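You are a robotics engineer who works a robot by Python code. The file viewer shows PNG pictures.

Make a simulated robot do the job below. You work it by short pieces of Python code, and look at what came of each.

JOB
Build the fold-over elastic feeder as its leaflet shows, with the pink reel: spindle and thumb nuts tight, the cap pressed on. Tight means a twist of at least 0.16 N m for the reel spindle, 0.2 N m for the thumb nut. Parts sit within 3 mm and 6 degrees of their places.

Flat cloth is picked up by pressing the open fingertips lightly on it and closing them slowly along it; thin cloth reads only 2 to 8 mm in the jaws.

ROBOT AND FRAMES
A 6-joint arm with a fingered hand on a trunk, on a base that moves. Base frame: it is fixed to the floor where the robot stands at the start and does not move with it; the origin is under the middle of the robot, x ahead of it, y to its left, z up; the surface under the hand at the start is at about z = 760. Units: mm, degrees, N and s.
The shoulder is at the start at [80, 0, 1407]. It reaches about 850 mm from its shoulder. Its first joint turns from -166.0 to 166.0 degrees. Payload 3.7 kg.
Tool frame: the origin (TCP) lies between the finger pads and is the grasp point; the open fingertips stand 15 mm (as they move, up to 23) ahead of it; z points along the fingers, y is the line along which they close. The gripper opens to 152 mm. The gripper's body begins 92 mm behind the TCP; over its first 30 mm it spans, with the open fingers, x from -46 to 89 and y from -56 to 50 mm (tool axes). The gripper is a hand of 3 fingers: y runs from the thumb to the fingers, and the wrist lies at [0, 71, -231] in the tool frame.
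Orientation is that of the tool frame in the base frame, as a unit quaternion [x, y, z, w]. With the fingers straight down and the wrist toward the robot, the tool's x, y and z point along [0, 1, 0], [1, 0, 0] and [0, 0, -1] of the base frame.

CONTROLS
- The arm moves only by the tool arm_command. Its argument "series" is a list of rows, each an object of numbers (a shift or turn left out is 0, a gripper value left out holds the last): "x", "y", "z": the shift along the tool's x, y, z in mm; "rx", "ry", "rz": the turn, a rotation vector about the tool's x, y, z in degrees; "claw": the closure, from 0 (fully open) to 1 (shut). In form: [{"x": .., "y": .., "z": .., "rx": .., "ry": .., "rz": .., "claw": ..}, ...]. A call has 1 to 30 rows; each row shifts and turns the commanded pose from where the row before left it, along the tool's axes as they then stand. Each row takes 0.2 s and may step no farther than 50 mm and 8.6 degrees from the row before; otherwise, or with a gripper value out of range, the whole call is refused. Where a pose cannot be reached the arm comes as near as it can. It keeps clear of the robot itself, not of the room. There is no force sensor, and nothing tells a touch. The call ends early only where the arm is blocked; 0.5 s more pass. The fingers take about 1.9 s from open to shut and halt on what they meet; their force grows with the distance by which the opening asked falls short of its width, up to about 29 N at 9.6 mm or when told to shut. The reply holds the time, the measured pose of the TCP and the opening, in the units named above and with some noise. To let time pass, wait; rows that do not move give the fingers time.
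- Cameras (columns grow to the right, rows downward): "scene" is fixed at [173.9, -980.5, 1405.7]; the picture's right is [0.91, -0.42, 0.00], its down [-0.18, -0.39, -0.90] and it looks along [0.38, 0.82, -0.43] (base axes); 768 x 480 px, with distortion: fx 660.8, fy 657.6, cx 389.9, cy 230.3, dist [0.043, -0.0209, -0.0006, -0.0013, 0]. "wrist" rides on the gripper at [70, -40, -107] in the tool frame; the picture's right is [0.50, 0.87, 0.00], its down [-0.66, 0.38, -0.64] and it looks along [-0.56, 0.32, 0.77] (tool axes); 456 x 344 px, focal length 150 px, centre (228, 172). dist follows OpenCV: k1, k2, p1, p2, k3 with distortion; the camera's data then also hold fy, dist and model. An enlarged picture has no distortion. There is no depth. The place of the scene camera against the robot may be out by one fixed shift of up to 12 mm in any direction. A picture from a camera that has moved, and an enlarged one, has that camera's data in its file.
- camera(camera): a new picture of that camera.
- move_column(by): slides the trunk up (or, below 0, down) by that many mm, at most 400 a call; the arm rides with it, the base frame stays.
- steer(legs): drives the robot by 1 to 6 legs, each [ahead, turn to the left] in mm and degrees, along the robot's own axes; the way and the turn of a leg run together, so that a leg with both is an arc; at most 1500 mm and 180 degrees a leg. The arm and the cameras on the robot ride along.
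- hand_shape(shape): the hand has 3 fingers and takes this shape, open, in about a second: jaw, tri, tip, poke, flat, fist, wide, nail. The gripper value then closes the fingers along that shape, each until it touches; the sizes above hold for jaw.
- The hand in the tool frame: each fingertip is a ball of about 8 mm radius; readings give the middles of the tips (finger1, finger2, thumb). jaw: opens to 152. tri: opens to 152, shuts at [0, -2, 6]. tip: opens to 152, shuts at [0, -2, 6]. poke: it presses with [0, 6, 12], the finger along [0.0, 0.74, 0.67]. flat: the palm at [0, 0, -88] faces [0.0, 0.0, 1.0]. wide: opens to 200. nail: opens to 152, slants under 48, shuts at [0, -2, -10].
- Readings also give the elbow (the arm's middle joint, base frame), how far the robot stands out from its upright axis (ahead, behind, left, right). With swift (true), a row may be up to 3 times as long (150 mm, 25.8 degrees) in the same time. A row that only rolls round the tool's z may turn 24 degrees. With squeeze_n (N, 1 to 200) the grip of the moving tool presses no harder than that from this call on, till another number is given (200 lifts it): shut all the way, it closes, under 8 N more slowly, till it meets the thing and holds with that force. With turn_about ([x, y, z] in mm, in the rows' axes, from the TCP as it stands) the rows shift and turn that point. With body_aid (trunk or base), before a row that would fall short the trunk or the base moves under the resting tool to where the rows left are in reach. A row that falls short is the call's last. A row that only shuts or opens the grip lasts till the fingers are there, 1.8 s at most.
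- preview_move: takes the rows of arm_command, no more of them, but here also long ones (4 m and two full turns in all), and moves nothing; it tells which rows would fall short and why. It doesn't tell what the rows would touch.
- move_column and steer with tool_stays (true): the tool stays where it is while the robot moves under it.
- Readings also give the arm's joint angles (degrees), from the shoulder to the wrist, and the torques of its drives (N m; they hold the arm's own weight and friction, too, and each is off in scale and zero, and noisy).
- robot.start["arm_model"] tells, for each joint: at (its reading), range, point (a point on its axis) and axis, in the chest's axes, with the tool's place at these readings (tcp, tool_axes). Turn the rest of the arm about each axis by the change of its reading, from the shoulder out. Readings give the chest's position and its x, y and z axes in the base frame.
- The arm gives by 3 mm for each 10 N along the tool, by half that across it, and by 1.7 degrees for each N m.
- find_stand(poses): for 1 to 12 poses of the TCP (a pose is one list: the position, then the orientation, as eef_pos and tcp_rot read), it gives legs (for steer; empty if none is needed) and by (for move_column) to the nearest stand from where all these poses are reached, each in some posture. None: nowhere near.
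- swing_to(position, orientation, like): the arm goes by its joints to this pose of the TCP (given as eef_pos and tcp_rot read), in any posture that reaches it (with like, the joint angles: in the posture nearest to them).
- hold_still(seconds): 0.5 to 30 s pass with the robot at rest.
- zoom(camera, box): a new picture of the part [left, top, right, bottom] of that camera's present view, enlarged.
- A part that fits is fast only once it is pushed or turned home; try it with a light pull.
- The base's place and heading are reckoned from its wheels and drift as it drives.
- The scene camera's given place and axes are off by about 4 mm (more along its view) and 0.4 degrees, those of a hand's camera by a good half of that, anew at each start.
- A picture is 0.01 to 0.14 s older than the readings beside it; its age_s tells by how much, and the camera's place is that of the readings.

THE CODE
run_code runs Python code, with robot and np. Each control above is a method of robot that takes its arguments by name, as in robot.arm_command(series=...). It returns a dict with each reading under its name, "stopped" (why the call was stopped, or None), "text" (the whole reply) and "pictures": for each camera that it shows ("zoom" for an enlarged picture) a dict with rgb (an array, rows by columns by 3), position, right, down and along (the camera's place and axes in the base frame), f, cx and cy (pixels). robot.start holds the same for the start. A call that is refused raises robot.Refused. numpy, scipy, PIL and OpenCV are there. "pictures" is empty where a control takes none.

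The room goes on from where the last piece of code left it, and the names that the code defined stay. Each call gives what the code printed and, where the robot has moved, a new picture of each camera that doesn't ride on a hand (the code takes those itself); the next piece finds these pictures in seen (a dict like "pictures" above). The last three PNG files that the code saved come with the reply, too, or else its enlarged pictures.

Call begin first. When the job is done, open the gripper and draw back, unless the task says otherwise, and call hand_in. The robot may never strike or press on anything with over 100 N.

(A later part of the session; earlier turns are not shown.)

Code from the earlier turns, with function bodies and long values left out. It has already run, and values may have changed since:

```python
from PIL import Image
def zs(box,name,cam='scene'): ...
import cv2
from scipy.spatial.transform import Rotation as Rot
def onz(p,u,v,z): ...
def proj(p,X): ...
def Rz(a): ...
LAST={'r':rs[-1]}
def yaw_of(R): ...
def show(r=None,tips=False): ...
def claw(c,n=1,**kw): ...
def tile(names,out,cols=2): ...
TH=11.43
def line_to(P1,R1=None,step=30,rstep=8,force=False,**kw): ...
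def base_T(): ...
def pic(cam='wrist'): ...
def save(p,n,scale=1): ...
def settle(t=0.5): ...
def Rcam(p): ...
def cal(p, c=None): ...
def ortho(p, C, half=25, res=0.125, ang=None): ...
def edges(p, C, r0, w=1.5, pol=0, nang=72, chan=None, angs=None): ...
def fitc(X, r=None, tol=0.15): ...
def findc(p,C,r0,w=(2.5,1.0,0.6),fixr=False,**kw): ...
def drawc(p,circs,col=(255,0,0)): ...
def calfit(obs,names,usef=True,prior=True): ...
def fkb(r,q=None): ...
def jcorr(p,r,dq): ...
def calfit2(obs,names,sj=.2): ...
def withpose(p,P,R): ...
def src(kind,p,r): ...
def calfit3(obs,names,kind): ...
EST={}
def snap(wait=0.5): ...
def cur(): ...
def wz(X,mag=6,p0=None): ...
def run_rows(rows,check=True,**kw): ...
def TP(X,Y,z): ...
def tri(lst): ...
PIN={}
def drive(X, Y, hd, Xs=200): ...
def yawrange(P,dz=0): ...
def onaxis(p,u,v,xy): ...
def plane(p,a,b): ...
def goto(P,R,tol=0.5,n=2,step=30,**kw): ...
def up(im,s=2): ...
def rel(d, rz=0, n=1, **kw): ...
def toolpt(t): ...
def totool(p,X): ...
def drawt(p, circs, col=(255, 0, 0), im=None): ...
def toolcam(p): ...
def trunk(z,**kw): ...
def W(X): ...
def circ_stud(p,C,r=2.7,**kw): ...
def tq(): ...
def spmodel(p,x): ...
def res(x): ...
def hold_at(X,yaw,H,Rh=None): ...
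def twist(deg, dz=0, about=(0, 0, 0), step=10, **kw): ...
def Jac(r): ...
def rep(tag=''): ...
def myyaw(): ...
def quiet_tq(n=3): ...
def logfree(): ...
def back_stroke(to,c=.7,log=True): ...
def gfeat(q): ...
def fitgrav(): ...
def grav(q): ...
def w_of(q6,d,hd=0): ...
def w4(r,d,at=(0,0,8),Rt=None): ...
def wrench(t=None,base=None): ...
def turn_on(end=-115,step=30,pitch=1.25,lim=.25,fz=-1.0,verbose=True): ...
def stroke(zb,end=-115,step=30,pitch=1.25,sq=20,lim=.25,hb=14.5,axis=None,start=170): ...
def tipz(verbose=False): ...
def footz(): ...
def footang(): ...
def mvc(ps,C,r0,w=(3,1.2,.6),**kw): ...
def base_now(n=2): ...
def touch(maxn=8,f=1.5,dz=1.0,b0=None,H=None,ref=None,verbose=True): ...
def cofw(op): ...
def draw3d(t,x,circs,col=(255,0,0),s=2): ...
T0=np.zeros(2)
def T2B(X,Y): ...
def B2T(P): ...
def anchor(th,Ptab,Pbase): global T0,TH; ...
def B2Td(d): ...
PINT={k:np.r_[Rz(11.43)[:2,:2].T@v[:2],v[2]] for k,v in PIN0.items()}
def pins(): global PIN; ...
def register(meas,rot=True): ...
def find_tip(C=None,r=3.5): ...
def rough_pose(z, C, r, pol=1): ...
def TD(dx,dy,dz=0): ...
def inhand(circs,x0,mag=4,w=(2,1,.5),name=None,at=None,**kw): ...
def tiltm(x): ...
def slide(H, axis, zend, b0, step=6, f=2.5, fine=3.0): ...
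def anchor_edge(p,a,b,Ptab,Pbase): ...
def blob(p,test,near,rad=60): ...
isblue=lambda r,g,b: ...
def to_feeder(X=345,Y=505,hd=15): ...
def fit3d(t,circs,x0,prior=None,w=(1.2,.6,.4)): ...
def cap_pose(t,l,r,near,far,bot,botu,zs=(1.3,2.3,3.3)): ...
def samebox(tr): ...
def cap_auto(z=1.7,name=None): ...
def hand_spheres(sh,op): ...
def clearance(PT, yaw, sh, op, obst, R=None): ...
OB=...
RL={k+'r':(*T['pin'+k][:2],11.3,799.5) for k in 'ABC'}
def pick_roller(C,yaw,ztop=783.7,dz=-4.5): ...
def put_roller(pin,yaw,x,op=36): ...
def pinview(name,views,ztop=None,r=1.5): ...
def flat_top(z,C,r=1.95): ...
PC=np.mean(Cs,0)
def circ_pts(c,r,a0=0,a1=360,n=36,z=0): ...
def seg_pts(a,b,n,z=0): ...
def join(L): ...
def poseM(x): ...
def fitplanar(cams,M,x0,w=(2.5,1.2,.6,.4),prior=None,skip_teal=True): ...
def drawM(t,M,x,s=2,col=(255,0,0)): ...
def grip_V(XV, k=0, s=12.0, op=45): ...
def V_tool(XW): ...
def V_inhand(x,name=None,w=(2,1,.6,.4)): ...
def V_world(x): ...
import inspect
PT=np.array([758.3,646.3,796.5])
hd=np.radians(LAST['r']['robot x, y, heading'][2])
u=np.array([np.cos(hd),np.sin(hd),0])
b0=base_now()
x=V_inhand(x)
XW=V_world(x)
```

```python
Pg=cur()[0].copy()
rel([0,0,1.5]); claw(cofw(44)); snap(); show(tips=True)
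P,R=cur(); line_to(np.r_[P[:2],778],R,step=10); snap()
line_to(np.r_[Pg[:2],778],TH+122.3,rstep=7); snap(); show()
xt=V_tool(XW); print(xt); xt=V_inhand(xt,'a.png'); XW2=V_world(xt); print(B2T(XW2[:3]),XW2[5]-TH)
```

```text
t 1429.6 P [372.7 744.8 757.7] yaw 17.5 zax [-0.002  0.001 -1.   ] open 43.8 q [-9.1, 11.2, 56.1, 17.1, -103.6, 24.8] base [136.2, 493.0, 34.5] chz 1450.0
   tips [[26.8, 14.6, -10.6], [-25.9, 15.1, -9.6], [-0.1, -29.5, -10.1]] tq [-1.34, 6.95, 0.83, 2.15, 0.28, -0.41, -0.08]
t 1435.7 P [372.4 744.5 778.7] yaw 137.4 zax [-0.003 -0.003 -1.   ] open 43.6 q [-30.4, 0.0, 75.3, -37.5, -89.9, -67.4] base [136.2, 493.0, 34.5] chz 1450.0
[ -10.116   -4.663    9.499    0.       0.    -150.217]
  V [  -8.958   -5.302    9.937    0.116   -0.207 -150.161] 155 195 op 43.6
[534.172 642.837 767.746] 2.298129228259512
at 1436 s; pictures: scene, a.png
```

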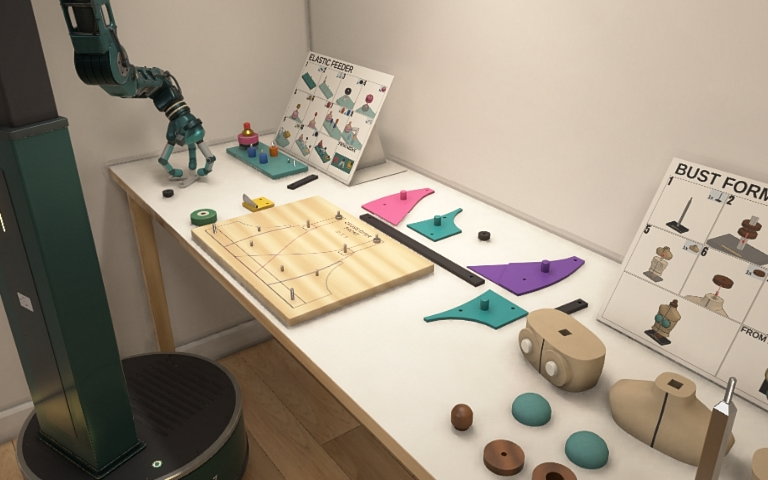

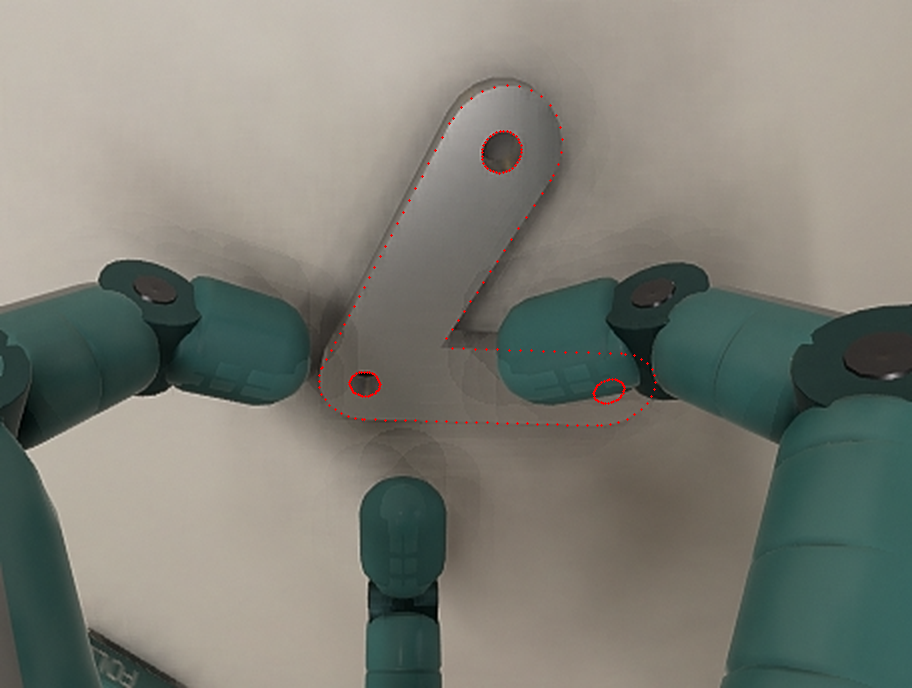

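```python
Gc,yaw=grip_V(XW2,1,s=10.6)
goto(np.r_[Gc[:2],762],yaw,step=8); b0=base_now()
xt=V_inhand(V_tool(XW2))
hit,_=touch(8,f=2.0,b0=b0)
claw(1,squeeze_n=5); snap(); show(tips=True)
claw(1,squeeze_n=14); snap(); show(tips=True); print(wrench(tq()-b0))
x=V_inhand(V_tool(XW2),'a.png')
```

```text
goto err [0.46  0.258 0.638] 0.31 deg
  V [  -9.762   -4.955   -5.754   -0.245    0.134 -149.971] 187 227 op 43.6
   down 0 [370.663 743.952 762.245] [ 0.074 -0.028 -0.451 -0.   ]
   down 1 [370.769 742.201 761.297] [-0.059  0.031  0.287 -0.016]
   down 2 [370.611 744.098 761.121] [ 0.067  0.037 -0.35  -0.015]
   down 3 [370.918 744.17  758.674] [ 0.066  0.076 -0.04  -0.026]
   down 4 [371.368 743.537 758.69 ] [-0.016 -0.12  -0.42  -0.011]
   down 5 [371.432 743.869 758.635] [-0.141  0.255 -2.02  -0.019]
t 1446.7 P [372.7 744.6 757.7] yaw 137.5 zax [ 0.005 -0.002 -1.   ] open 31.2 q [-30.9, 1.4, 68.8, -38.1, -85.7, -63.7] base [136.2, 493.0, 34.5] chz 1450.7
   tips [[19.9, 10.5, -10.9], [-20.1, 12.0, -10.3], [0.2, -23.9, -11.3]] tq [-1.3, 4.32, 0.81, 2.0, -0.36, -0.27, -0.12]
t 1447.7 P [372.6 744.5 757.6] yaw 137.5 zax [ 0.003 -0.003 -1.   ] open 30.0 q [-30.8, 1.4, 68.7, -38.0, -85.8, -63.8] base [136.2, 493.0, 34.5] chz 1450.7
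   tips [[18.7, 10.6, -10.8], [-20.0, 11.4, -11.5], [-0.1, -22.9, -11.2]] tq [-1.28, 4.29, 0.85, 2.41, -0.46, -0.16, -0.04]
[ 0.451  0.094 -1.243 -0.016]
  V [  -9.125   -5.888  -10.431   -0.086   -0.258 -149.532] 164 212 op 30.0
at 1448 s; pictures: scene, a.png
```

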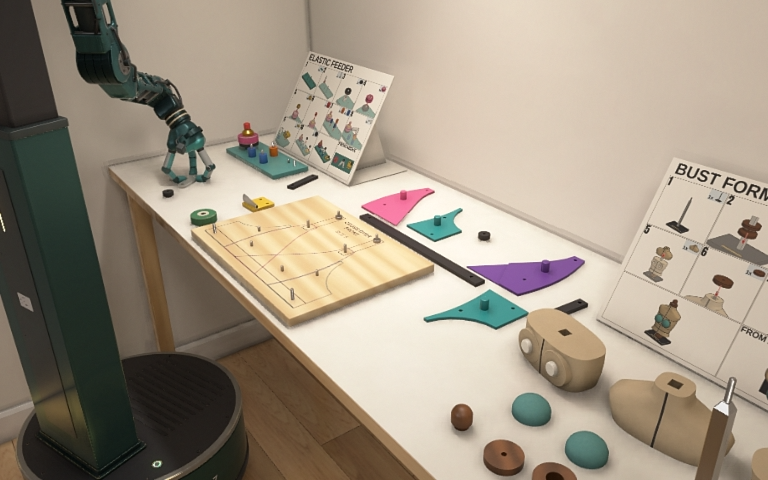

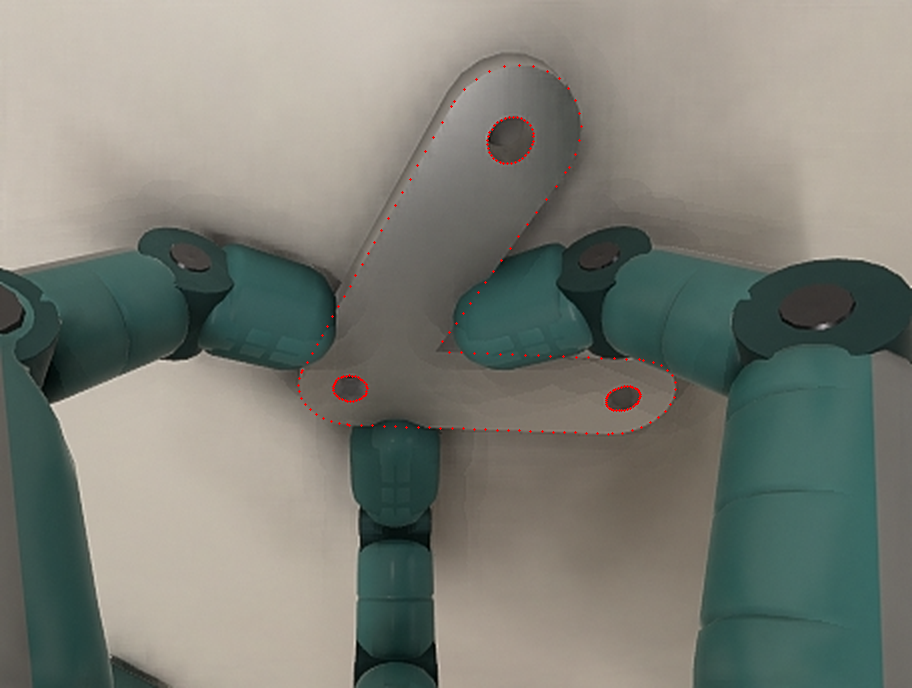

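```python
rel([0,0,4]); rel([0,0,4]); snap(); show(); x=V_inhand(x)
for i in range(2):
    settle(4); snap(0); x=V_inhand(x)
x=V_inhand(x,'a.png')
for dz in (-40,-60,-80,-100): print(dz,yawrange(TP(758.3,646.3,797),dz),yawrange(TP(758.3,646.3,835),dz),yawrange(cur()[0],dz),yawrange(TP(600,643,835),dz))
```

```text
t 1449.5 P [370.9 743.9 765.3] yaw 137.5 zax [ 0.005 -0.002 -1.   ] open 29.7 q [-30.9, 0.7, 71.3, -38.0, -87.3, -64.8] base [136.2, 493.0, 34.5] chz 1450.7
  V [  -8.966   -5.743  -10.612    0.846   -1.695 -149.55 ] 166 205 op 29.7
  V [  -9.09    -5.803  -10.349    0.451   -0.664 -149.57 ] 160 210 op 29.1
  V [  -9.115   -5.808  -10.341    0.464   -0.662 -149.548] 159 210 op 29.1
  V [  -9.114   -5.817  -10.35     0.47    -0.691 -149.531] 161 210 op 29.1
-40 [(-180, -170), (-155, -80), (120, 175)] [(-180, -170), (-155, -60), (95, 175)] [(-180, -150), (-140, -10), (80, 175)] [(-180, -160), (-145, -45), (100, 175)]
-60 [(-180, -170), (-155, -70), (110, 175)] [(-180, -170), (-155, -45), (85, 175)] [(-180, -150), (-140, -25), (95, 175)] [(-180, -160), (-145, -50), (105, 175)]
-80 [(-180, -170), (-155, -55), (95, 175)] [(-180, -170), (-150, -35), (70, 175)] [(-180, -150), (-135, -30), (105, 175)] [(-180, -160), (-145, -55), (110, 175)]
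-100 [(-180, -170), (-155, -45), (85, 175)] [(-180, -170), (-150, -20), (60, 175)] [(-180, -150), (-135, -40), (110, 175)] [(-180, -160), (-145, -60), (120, 175)]
at 1457 s; pictures: scene, a.png
```

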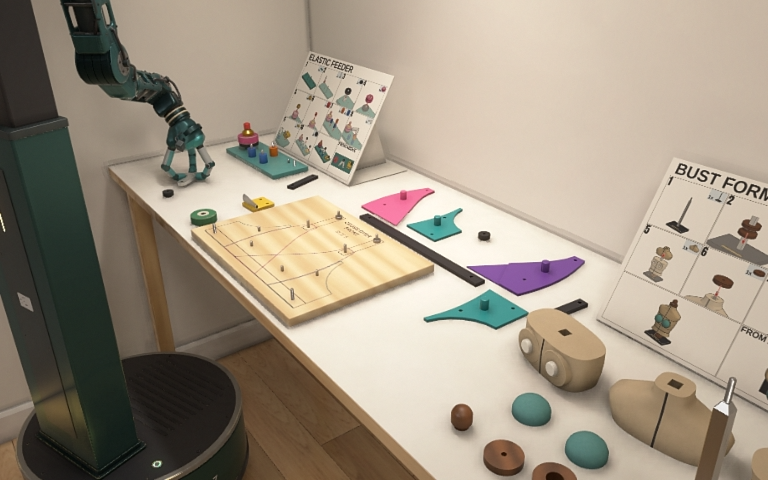

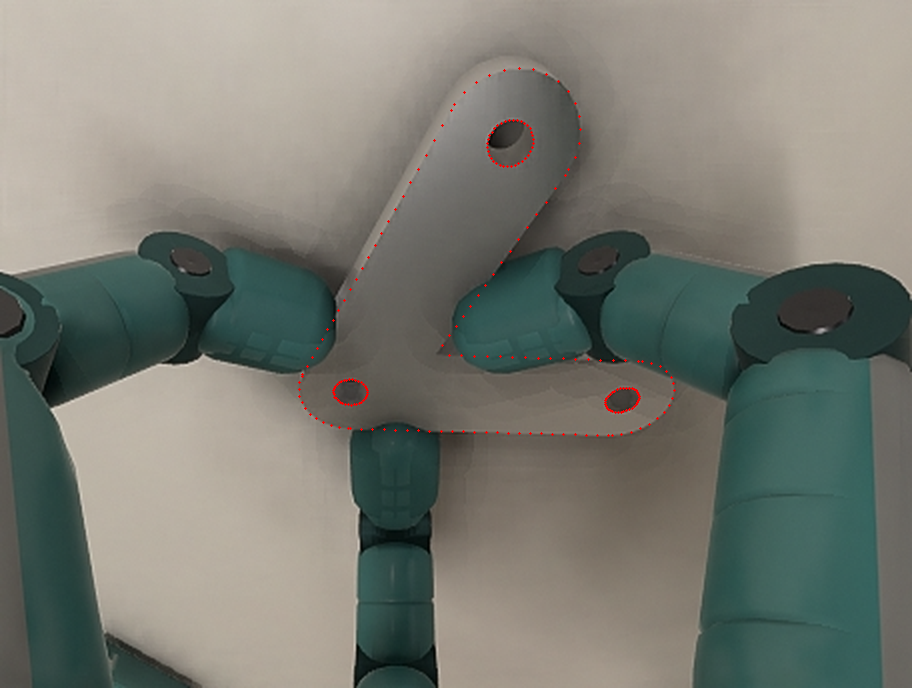

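```python
P,R=cur(); line_to(np.r_[P[:2],790],R,step=8); line_to(TP(590,643,835),R,step=12); snap(); x=V_inhand(x)
trunk(1375,tool_stays=True); snap(); show(); x=V_inhand(x)
line_to(TP(735,640,842),TH+122,step=12); snap(); show(); x=V_inhand(x)
p=EST['p']; im=drawc(p,[(PIN[k],2) for k in ('pinA','pinB','pinC','pinD','studE')]); Image.fromarray(up(im,2)).save('a.png')
```

```text
V [  -9.206   -5.881  -10.42     0.461   -0.573 -149.482] 149 203 op 29.5
t 1463.6 P [436.6 762.8 835. ] yaw 137.5 zax [ 0.005 -0.002 -1.   ] open 29.5 q [-21.9, 4.5, 98.6, -41.5, -105.6, -91.7] base [136.2, 493.0, 34.5] chz 1377.0
  V [  -9.187   -5.959  -10.558    0.65    -0.768 -149.421] 140 205 op 29.5
t 1467.2 P [577.  796.5 842.4] yaw 137.5 zax [ 0.005 -0.002 -1.   ] open 29.5 q [-9.1, 25.5, 69.6, -40.1, -91.3, -96.2] base [136.2, 493.0, 34.5] chz 1377.0
  V [  -9.152   -5.987  -10.57     0.541   -0.835 -149.342] 178 210 op 29.5
at 1467 s; pictures: scene, a.png
```

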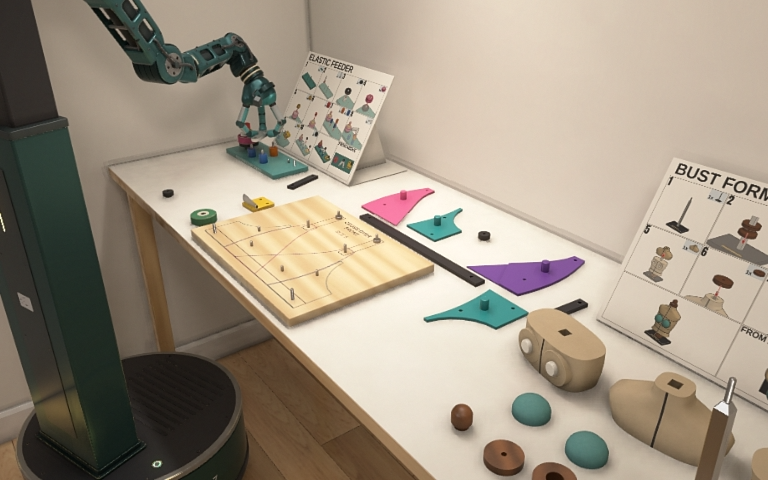

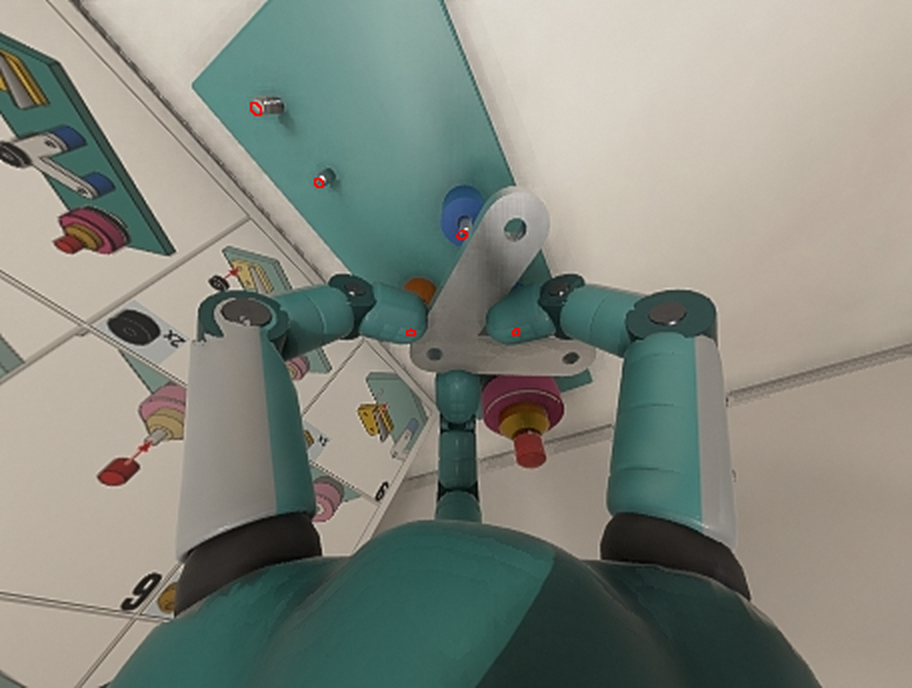

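```python
print(PINT, PC)
zz={k:wz(PIN[k],6) for k in ('pinB','pinD','studE')}
ims=[]
for k,z in zz.items():
    u,v=proj(z,PIN[k])[0]; im=drawc(z,[(PIN[k],1.95),(np.r_[PIN[k][:2],775.3],3)]+([(np.r_[PIN[k][:2],799.7],11.3)] if k=='pinB' else [])); u,v=int(u),int(v)
    ims.append(up(np.ascontiguousarray(im[max(v-140,0):v+60,max(u-90,0):u+110]),3))
tile(ims,'a.png',3)
```

```text
{'stud': array([741.46 , 748.969, 784.604]), 'pinA': array([716.87 , 677.257, 811.596]), 'pinB': array([719.006, 613.17 , 811.538]), 'pinC': array([768.105, 646.642, 816.443]), 'pinD': array([772.375, 566.49 , 787.581]), 'studE': array([772.346, 534.564, 793.988]), 'tip': array([741.46 , 748.969, 845.3  ]), 'blue2': array([645.25 , 530.968, 783.6  ]), 'V1': array([548.629, 599.075, 767.5  ])} [606.067 812.121 816.443]
at 1467 s; pictures: a.png
```

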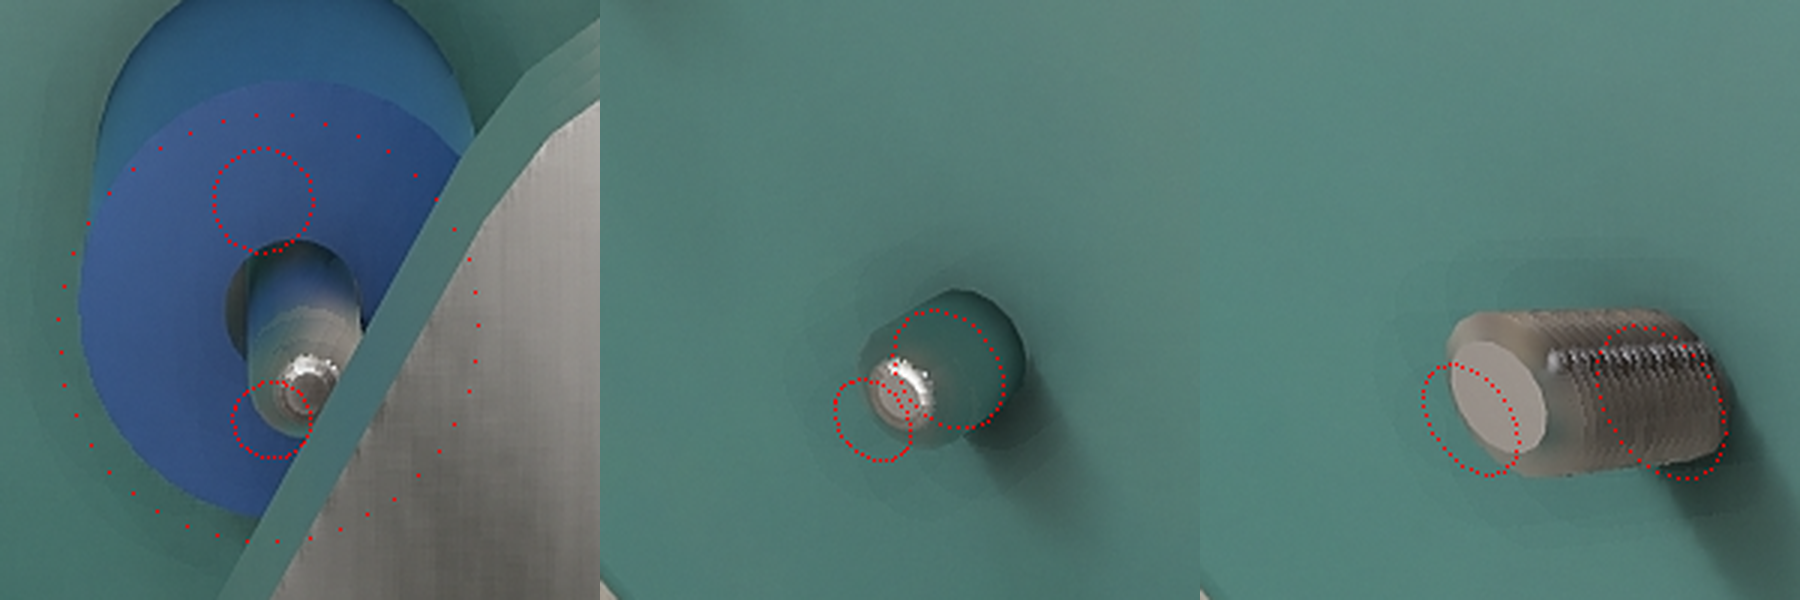

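```python
meas={}
for k,(a,b) in dict(pinB=(308,394),pinD=(299,396),studE=(299,396)).items():
    z=zz[k]; u,v=proj(z,PIN[k])[0]; u,v=int(u),int(v)
    meas[k]=onz(z,u-90+(a+.5)/3-.0,v-140+(b+.5)/3-.0,PIN[k][2]); print(k,meas[k]-PIN[k])
f=flat_top(zz['studE'],meas['studE']); print(f['C']-PIN['studE'],f['n'],f['r'])
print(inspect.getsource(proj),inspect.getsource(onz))
register(meas,rot=False); print(TH,T0)
```

```text
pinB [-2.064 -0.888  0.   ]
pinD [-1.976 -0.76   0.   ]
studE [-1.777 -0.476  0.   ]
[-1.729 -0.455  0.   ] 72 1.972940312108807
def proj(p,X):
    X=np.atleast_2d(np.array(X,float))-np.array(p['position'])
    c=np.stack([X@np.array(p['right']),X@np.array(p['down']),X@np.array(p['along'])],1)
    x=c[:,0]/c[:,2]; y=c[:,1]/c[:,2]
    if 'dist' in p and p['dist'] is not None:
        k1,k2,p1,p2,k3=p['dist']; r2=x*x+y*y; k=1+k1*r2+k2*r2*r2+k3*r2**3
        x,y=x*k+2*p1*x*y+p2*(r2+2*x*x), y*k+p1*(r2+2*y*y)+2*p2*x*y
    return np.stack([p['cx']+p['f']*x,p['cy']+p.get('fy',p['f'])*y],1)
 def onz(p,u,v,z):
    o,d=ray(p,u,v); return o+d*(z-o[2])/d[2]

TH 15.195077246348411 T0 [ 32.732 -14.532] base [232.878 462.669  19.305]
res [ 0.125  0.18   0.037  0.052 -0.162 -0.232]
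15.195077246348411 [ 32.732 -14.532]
at 1467 s; pictures: none, as the robot has not moved
```

```python
def V_target(x,z,C=None,ang=None):
    C=PIN['pinC'] if C is None else C
    if ang is None:
        d=(C-(PIN['pinA']+PIN['pinB'])/2)[:2]; ang=np.arctan2(d[1],d[0])
    ex=np.array([np.cos(ang),np.sin(ang),0]); ez=np.array([0,0,-1.]); W=np.stack([ex,np.cross(ez,ex),ez],1)
    R=Rot.from_matrix(W@poseM(x).T); return np.r_[C[:2],z]-R.apply(x[:3]),R
def V_holes(x):
    M=poseM(x); H=np.array([toolpt(x[:3]+M@np.array(h)) for h in ([0,0,8.],[-50,32,8.],[-50,-32,8.])]); 
    o=[]
    for h in H:
        k=min(('pinA','pinB','pinC'),key=lambda k:np.linalg.norm((PIN[k]-h)[:2])); o.append((k,np.round(h-PIN[k],2)))
    return o
P,R=V_target(x,830); print(B2T(P),yaw_of(R)-TH,R.as_matrix()[:,2])
goto(P,R,step=10); x=V_inhand(x); print(V_holes(x))
zz={k:wz(PIN[k],5) for k in ('pinB','pinC','pinA','studE')}
ims=[]
for k,z in zz.items():
    u,v=proj(z,PIN[k])[0]; im=drawc(z,[(PIN[k],1.95)]+([(np.r_[PIN[k][:2],799.7],11.3)] if k!='studE' else [])); u,v=int(u),int(v)
    ims.append(up(np.ascontiguousarray(im[max(v-120,0):v+80,max(u-100,0):u+100]),3))
tile(ims,'a.png',2)
```

```text
[756.988 646.816 819.622] 122.28513839408049 [-0.017 -0.004 -1.   ]
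goto err [0.789 0.131 0.311] 0.31 deg
  V [  -9.159   -5.981  -10.63     0.507   -1.141 -149.358] 189 208 op 29.6
[('pinC', array([0.84, 0.13, 5.9 ])), ('pinB', array([ 0.67,  0.35, 10.55])), ('pinA', array([ 1.25,  0.4 , 10.82]))]
at 1470 s; pictures: scene, a.png
```

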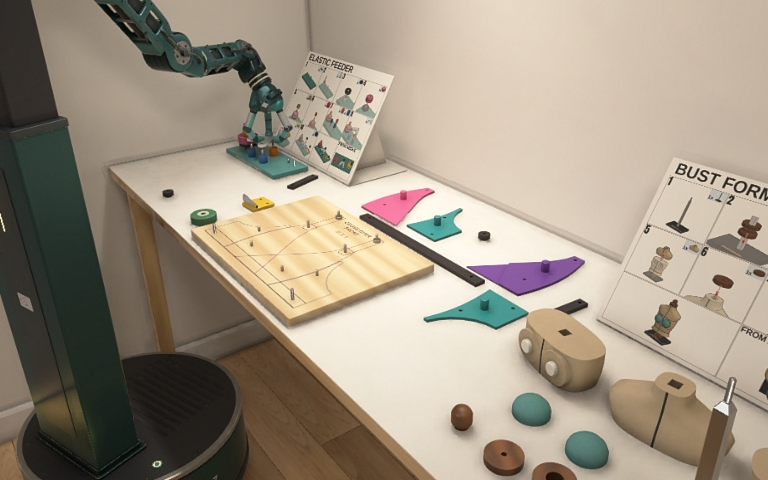

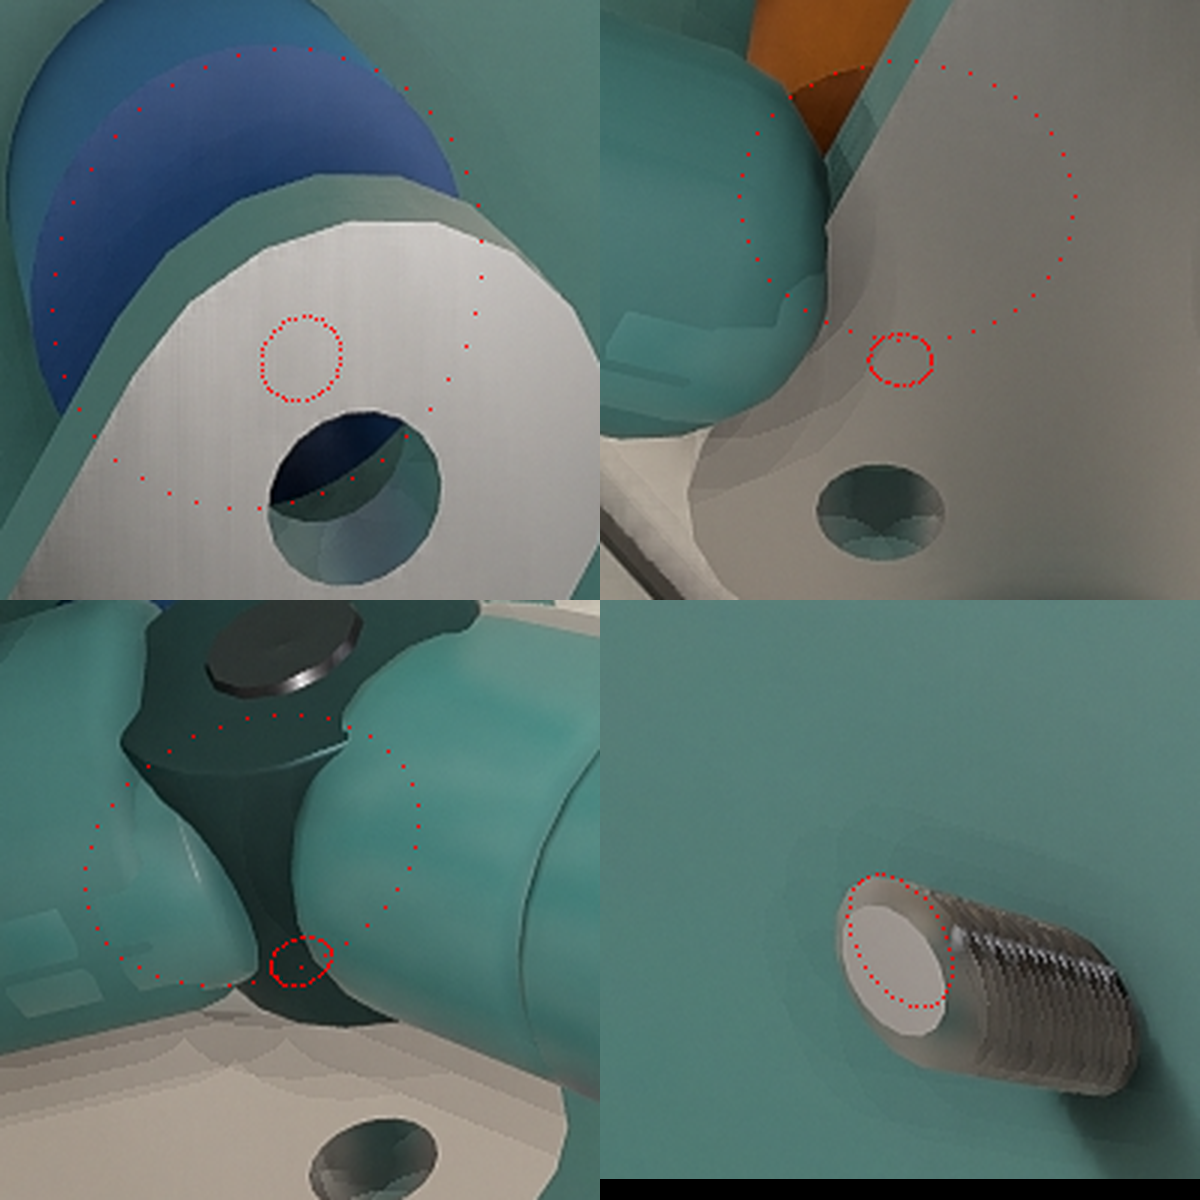

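```python
def measE(n=3,k='studE'):
    o=[]
    for i in range(n):
        snap(); z=wz(PIN[k],6); f=flat_top(z,PIN[k])
        if f: o.append(f['C']); print('   ',k,f['C']-PIN[k],f['n'],V_holes(x)[0][1] if 'x' in globals() and x is not None else '')
    return np.mean(o,0)
Em=measE()
```

```text
studE [0.869 0.719 0.   ] 72 [0.77 0.09 5.86]
    studE [0.833 0.702 0.   ] 72 [0.77 0.09 5.9 ]
    studE [0.829 0.713 0.   ] 72 [0.77 0.13 5.93]
at 1472 s; pictures: scene, 2971_zoom.png, 2974_zoom.png, 2977_zoom.png
```

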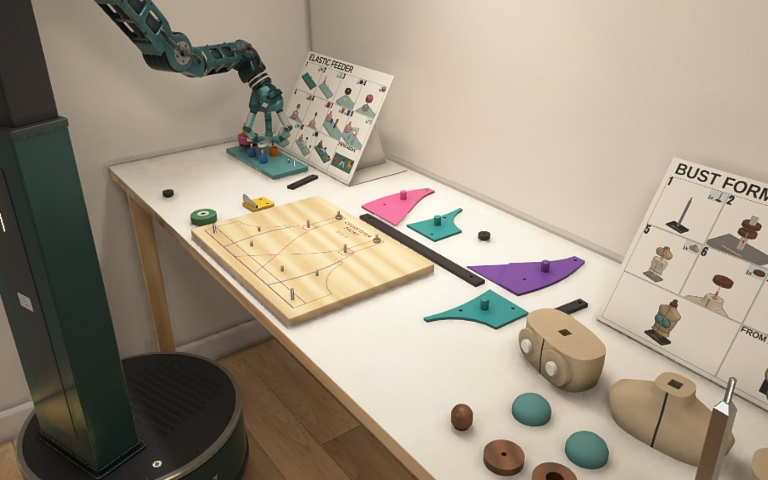

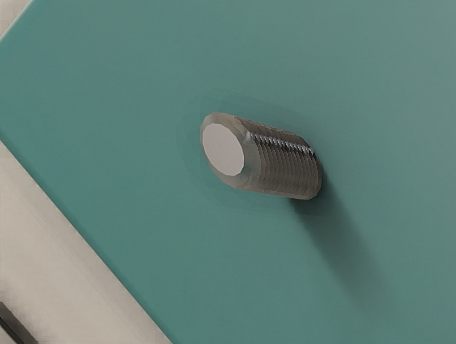

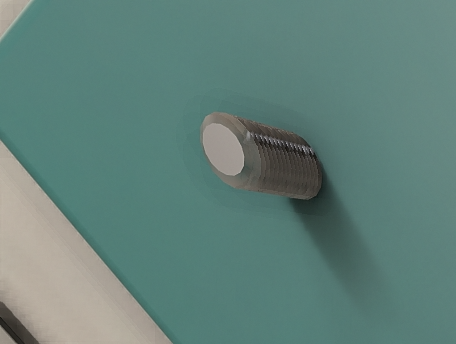

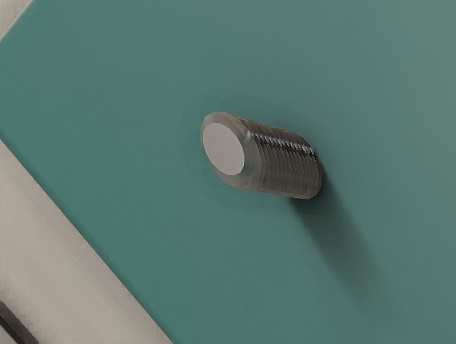

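```python
b0=base_now()
Hc=x[:3]+poseM(x)@[0,0,8.]
rel([-0.5,0.5,-3],n=2); snap(); print(V_holes(x),wrench(tq()-b0))
for i in range(9):
    rel([0,0,-1.5]); snap(); w=wrench(tq()-b0); print(V_holes(x),w)
    if w[2]<-1.5: break
x2=V_inhand(x,'a.png',w=(1.5,1,.6,.4))
```

```text
[('pinC', array([0.25, 0.64, 2.71])), ('pinB', array([0.11, 0.84, 7.36])), ('pinA', array([0.65, 0.87, 7.67]))] [-0.003 -0.026 -0.151 -0.029]
[('pinC', array([0.85, 0.68, 1.66])), ('pinB', array([0.69, 0.89, 6.3 ])), ('pinA', array([1.25, 0.93, 6.59]))] [-0.061 -0.001  0.114 -0.017]
[('pinC', array([-1.08,  0.08,  0.17])), ('pinB', array([-1.23,  0.3 ,  4.84])), ('pinA', array([-0.67,  0.34,  5.1 ]))] [ 0.03  -0.033  0.165 -0.018]
[('pinC', array([-0.24,  0.89, -1.64])), ('pinB', array([-0.41,  1.12,  3.  ])), ('pinA', array([0.17, 1.17, 3.37]))] [-0.111  0.107  0.251 -0.012]
[('pinC', array([ 0.14,  1.22, -3.37])), ('pinB', array([-0.02,  1.44,  1.21])), ('pinA', array([0.55, 1.48, 1.54]))] [-0.079 -0.006  0.237 -0.02 ]
[('pinC', array([-0.41,  1.25, -4.92])), ('pinB', array([-0.59,  1.48, -0.28])), ('pinA', array([-0.  ,  1.53,  0.01]))] [-0.028  0.071 -0.111 -0.034]
[('pinC', array([-0.06,  0.77, -5.66])), ('pinB', array([-0.21,  0.98, -0.97])), ('pinA', array([ 0.35,  1.02, -0.73]))] [-0.112  0.042 -0.303 -0.018]
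[('pinC', array([-0.48,  1.27, -8.12])), ('pinB', array([-0.58,  1.44, -3.42])), ('pinA', array([-0.09,  1.46, -3.13]))] [-0.053  0.851  0.024 -0.058]
[('pinC', array([-0.2 ,  0.8 , -8.98])), ('pinB', array([-0.35,  1.02, -4.3 ])), ('pinA', array([ 0.21,  1.06, -3.99]))] [-0.075  0.433  0.268 -0.032]
[('pinC', array([  0.2 ,   0.81, -10.4 ])), ('pinB', array([ 0.07,  1.  , -5.74])), ('pinA', array([ 0.6 ,  1.03, -5.43]))] [-0.02   0.182 -0.25  -0.023]
  V [  -9.073   -6.084  -10.662    0.591   -1.365 -149.266] 171 208 op 30.4
at 1485 s; pictures: scene, a.png
```

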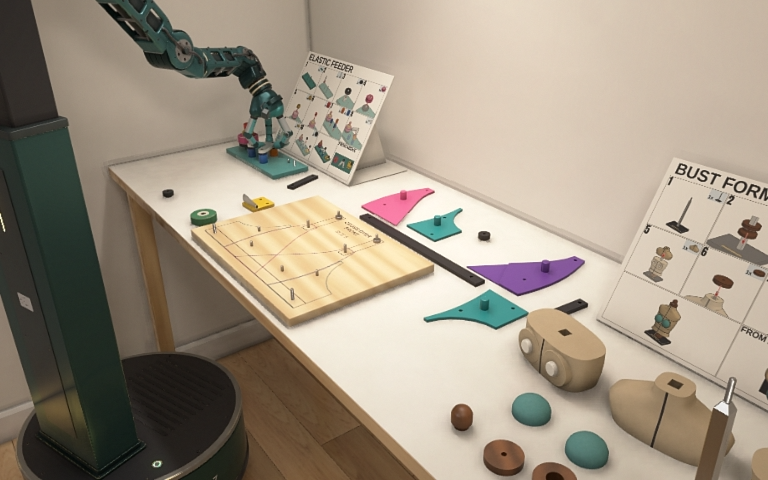

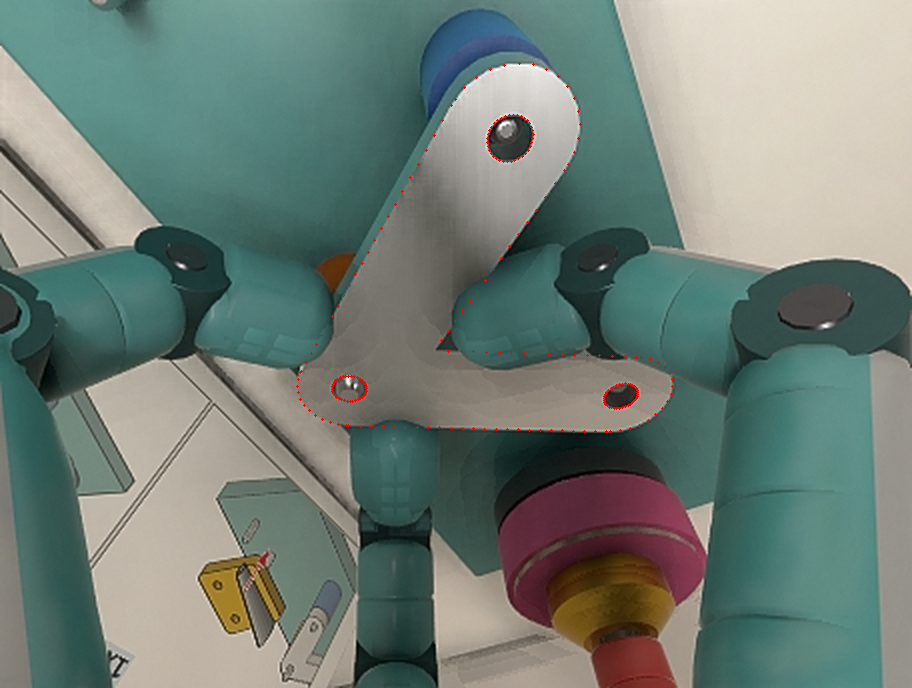

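```python
x=x2
for i in range(9):
    rel([0,0,-1.3]); snap(); w=wrench(tq()-b0); print(V_holes(x),w,LAST['r']['opening'])
    if w[2]<-1.5: break
x2=V_inhand(x,'a.png',w=(1.5,1,.6,.4)); print(V_holes(x2))
```

```text
[('pinC', array([  0.34,   0.57, -11.69])), ('pinB', array([ 0.1 ,  0.85, -7.26])), ('pinA', array([ 0.77,  0.92, -6.9 ]))] [-0.1    0.132 -0.035 -0.034] 30.4
[('pinC', array([ -1.21,   0.86, -13.39])), ('pinB', array([-1.34,  1.06, -8.97])), ('pinA', array([-0.81,  1.09, -8.58]))] [-0.671  1.147 -0.107 -0.119] 30.2
[('pinC', array([ -0.57,   0.49, -15.04])), ('pinB', array([ -0.76,   0.74, -10.64])), ('pinA', array([ -0.14,   0.79, -10.33]))] [-0.304  0.478  0.073 -0.058] 30.0
[('pinC', array([  0.08,   1.07, -16.4 ])), ('pinB', array([ -0.11,   1.32, -12.  ])), ('pinA', array([  0.51,   1.37, -11.61]))] [-0.044  0.732 -0.628 -0.087] 29.6
[('pinC', array([ -0.49,   0.63, -16.92])), ('pinB', array([ -0.67,   0.86, -12.34])), ('pinA', array([ -0.08,   0.91, -12.09]))] [-0.105  0.383 -1.228 -0.041] 30.4
[('pinC', array([ -0.36,   0.94, -16.99])), ('pinB', array([ -0.56,   1.19, -12.48])), ('pinA', array([  0.06,   1.24, -12.11]))] [ 0.11   0.117 -2.863 -0.056] 30.3
  V [  -9.193   -6.1    -11.109    0.764   -1.067 -149.323] 161 210 op 30.3
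[('pinC', array([ -0.27,   0.97, -16.55])), ('pinB', array([ -0.42,   1.18, -11.72])), ('pinA', array([  0.14,   1.21, -11.69]))]
at 1492 s; pictures: scene, a.png
```

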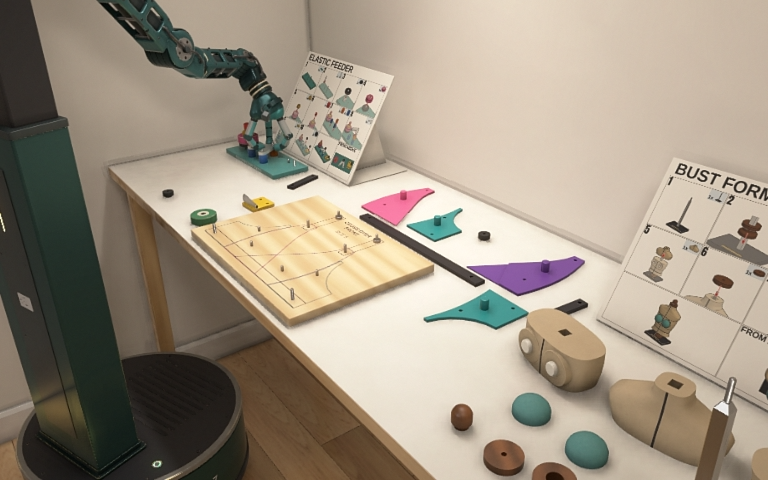

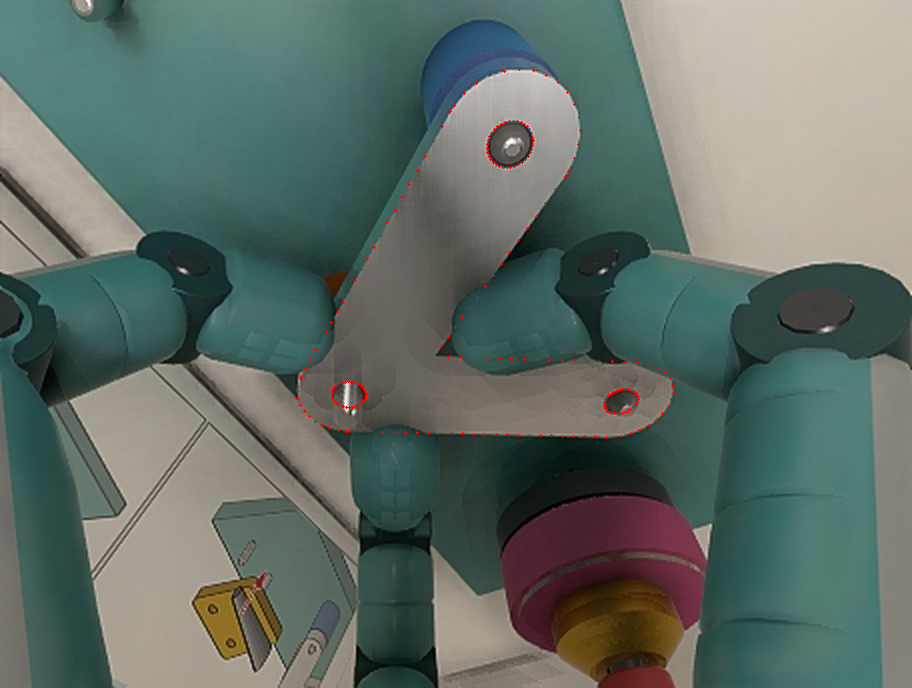

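```python
rel([0,0,1.2]); claw(cofw(44)); snap(); print(wrench(tq()-b0)); XV=V_world(V_inhand(x2)); 
P,R=cur(); line_to(P+[0,0,14],R,step=7); snap(); print(wrench(tq()-b0)); line_to(np.r_[P[:2],845],TH+122,step=15); snap(); show()
xt=V_inhand(V_tool(XV),'a.png'); XV=V_world(xt); print(B2T(XV[:3]),XV[5]-TH,xt)
Image.fromarray(up(EST['p']['rgb'],2)).save('b.png')
```

```text
[-0.004 -0.011 -0.376 -0.039]
  V [  -9.127   -6.107  -11.237    0.747   -1.028 -149.332] 186 232 op 43.0
[ 0.122 -0.041 -0.728 -0.02 ]
t 1497.6 P [594.9 810.2 844.5] yaw 137.4 zax [ 0.006 -0.004 -1.   ] open 43.0 q [-8.8, 30.3, 61.9, -40.1, -89.0, -94.5] base [136.2, 493.0, 34.5] chz 1377.0
  V [  -7.756   -6.844   36.669   -0.605    0.067 -149.102] 135 164 op 43.0
[768.566 646.559 807.593] 1.3406966197439232 [  -7.756   -6.844   36.669   -0.605    0.067 -149.102]
at 1498 s; pictures: scene, a.png, b.png
```

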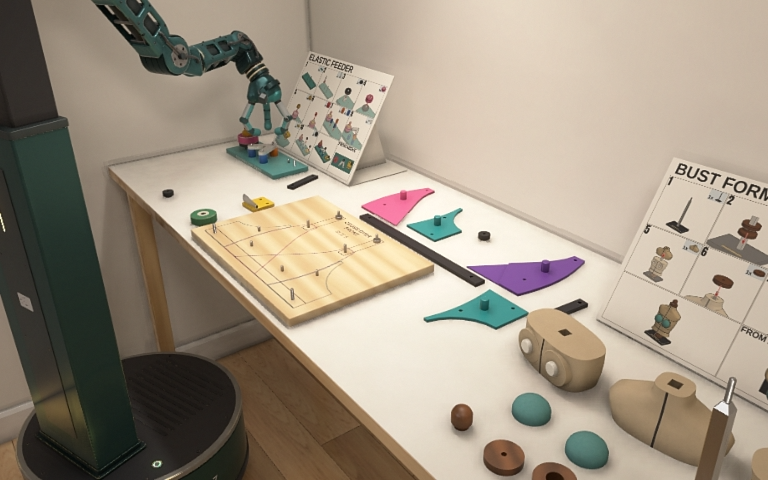

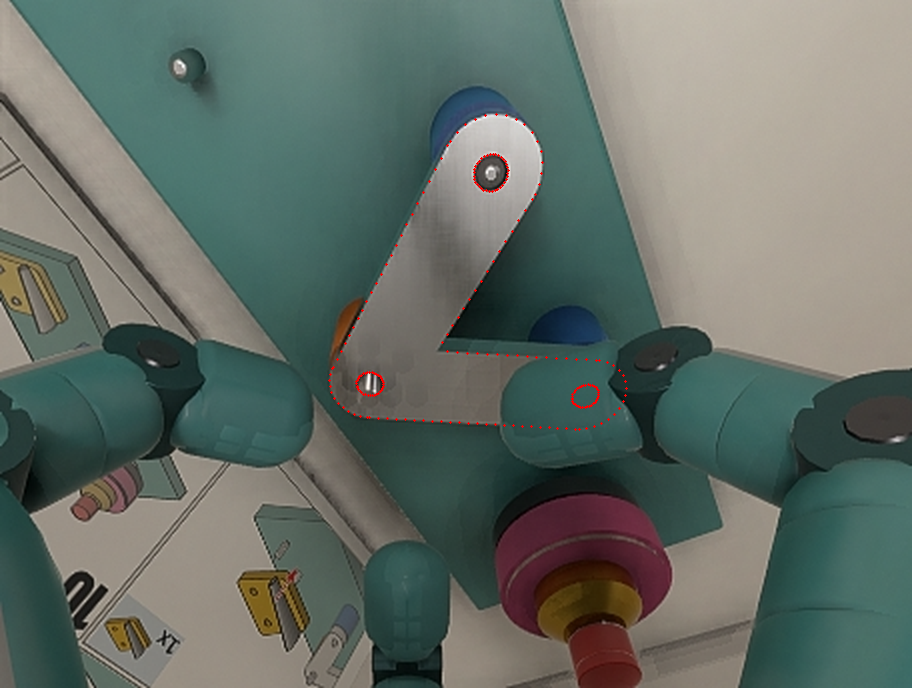

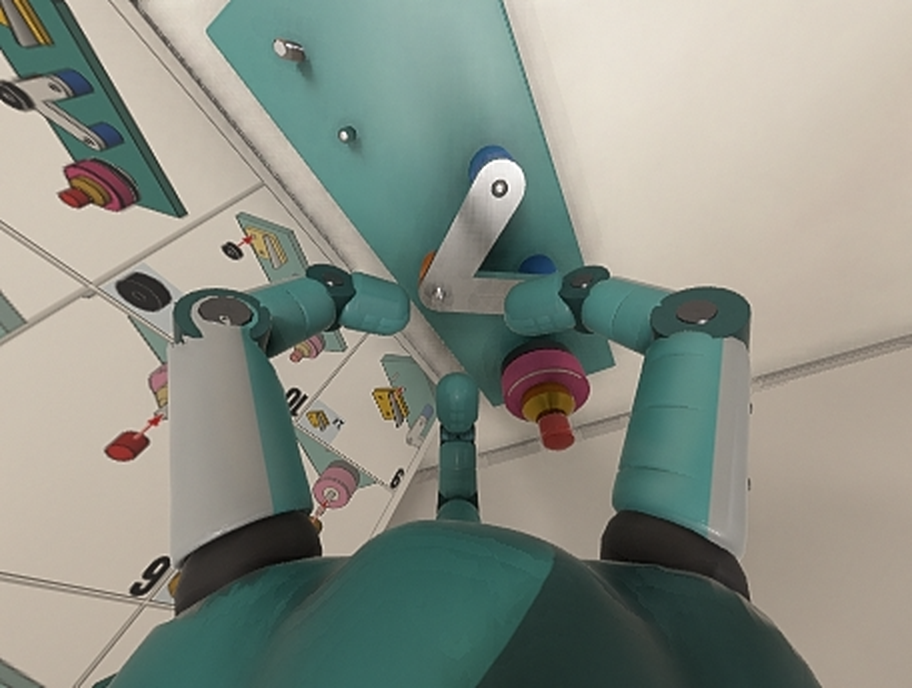

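```python
line_to(TP(725,560,870),TH+100,step=25); snap(); show()
def leaf(p,Y0,Y1,h0,h1,s=4):
    # rectify on the leaflet plane: columns run toward -Y', rows down the sheet
    Y=np.linspace(Y0,Y1,int(abs(Y1-Y0)*s)); h=np.linspace(h1,h0,int((h1-h0)*s)); YY,HH=np.meshgrid(Y,h)
    Z=763+HH*.876; XX=822+(773-YY)*.055+(Z-763)*.55
    B=np.c_[(Rz(TH)[:2,:2]@np.stack([XX.ravel(),YY.ravel()])).T+T0,Z.ravel()]
    uv=proj(p,B).astype(np.float32)
    return cv2.remap(p['rgb'],uv[:,0].reshape(YY.shape)-.5,uv[:,1].reshape(YY.shape)-.5,cv2.INTER_CUBIC)
Image.fromarray(leaf(EST['p'],780,380,0,150,3)).save('a.png'); Image.fromarray(up(EST['p']['rgb'],2)).save('b.png')
```

```text
t 1499.4 P [586.7 717.  869.4] yaw 115.3 zax [ 0.    -0.002 -1.   ] open 43.0 q [0.2, 22.7, 80.1, -41.3, -105.6, -91.5] base [136.2, 493.0, 34.5] chz 1377.0
at 1499 s; pictures: scene, a.png, b.png
```

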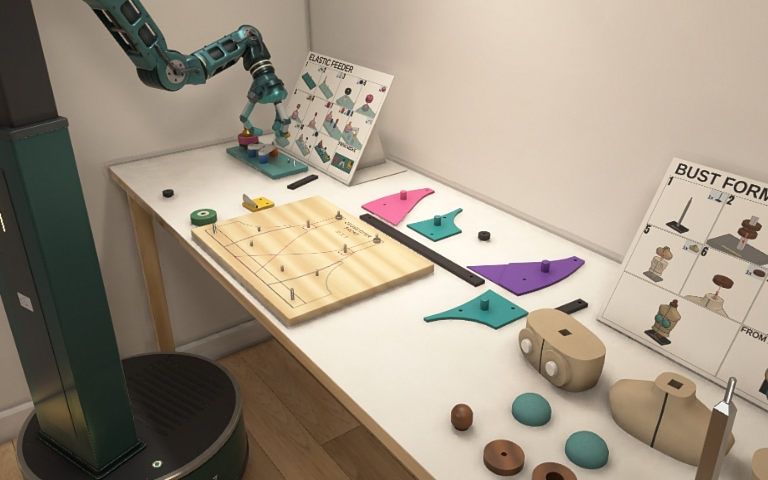

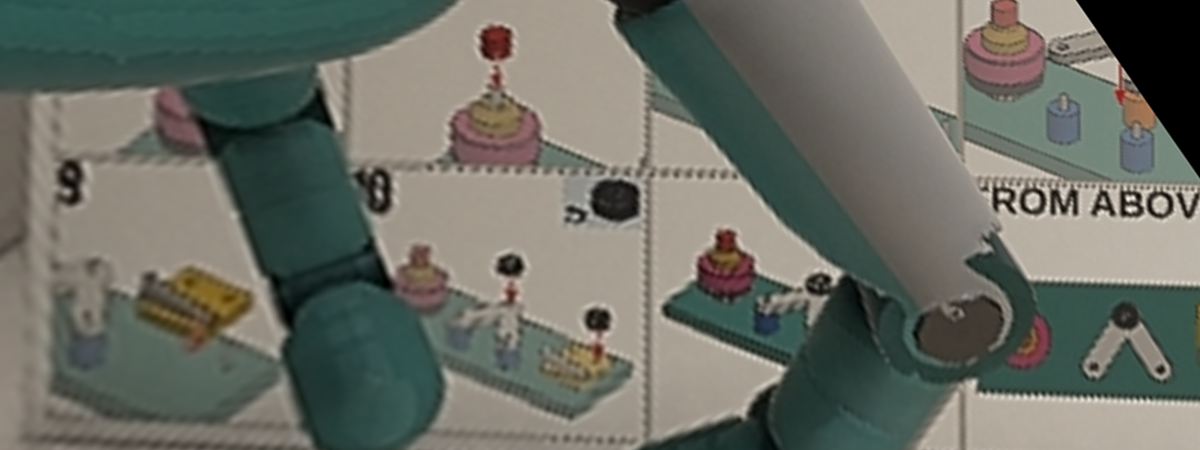

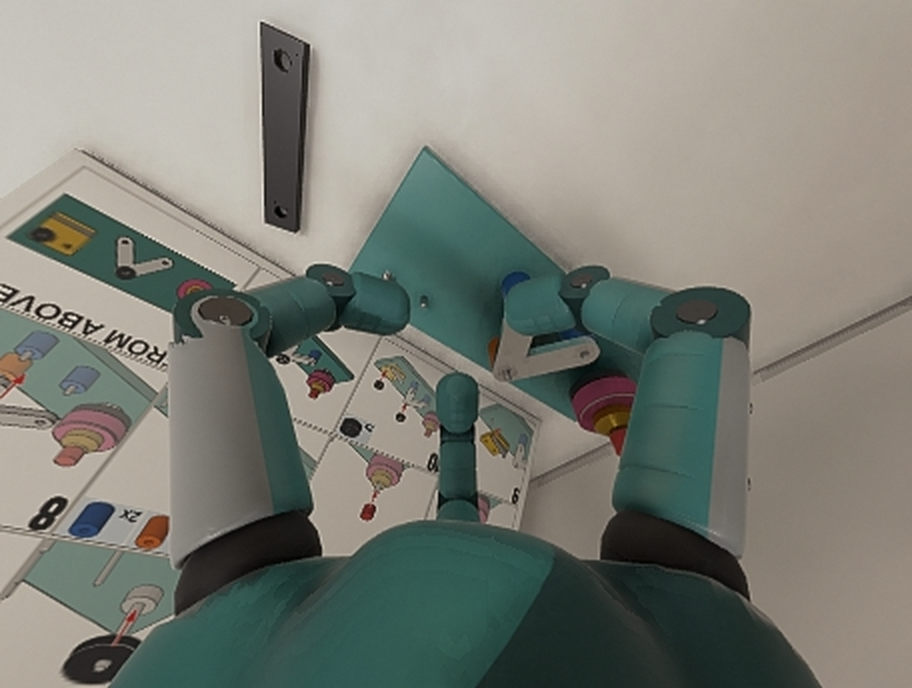

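```python
def leafpt(Y,h):
    Z=763+h*.876; return TP(822+(773-Y)*.055+(Z-763)*.55,Y,Z)
z=wz(leafpt(400,38),4); Image.fromarray(leaf(z,470,340,10,70,8)).save('a.png')
print(yawrange(TP(590,390,860)), yawrange(TP(590,390,775)))
for dz in (30,60,75): print(dz,yawrange(TP(590,390,860),dz), yawrange(TP(590,390,800),dz),yawrange(TP(590,390,775),dz))
zs([225,180,295,225],'b.png')
```

```text
[(-180, -115), (75, 150), (170, 175)] [(-180, -85), (45, 155), (165, 175)]
30 [(-180, -105), (65, 150), (170, 175)] [(-180, -85), (45, 155), (165, 175)] [(-180, -70), (30, 155), (165, 175)]
60 [(-180, -95), (55, 155), (170, 175)] [(-180, -65), (25, 155), (165, 175)] [(-180, 155), (165, 175)]
75 [(-180, -90), (50, 155), (170, 175)] [(-180, -50), (10, 155), (165, 175)] [(-180, 155), (165, 175)]
at 1499 s; pictures: a.png, b.png
```

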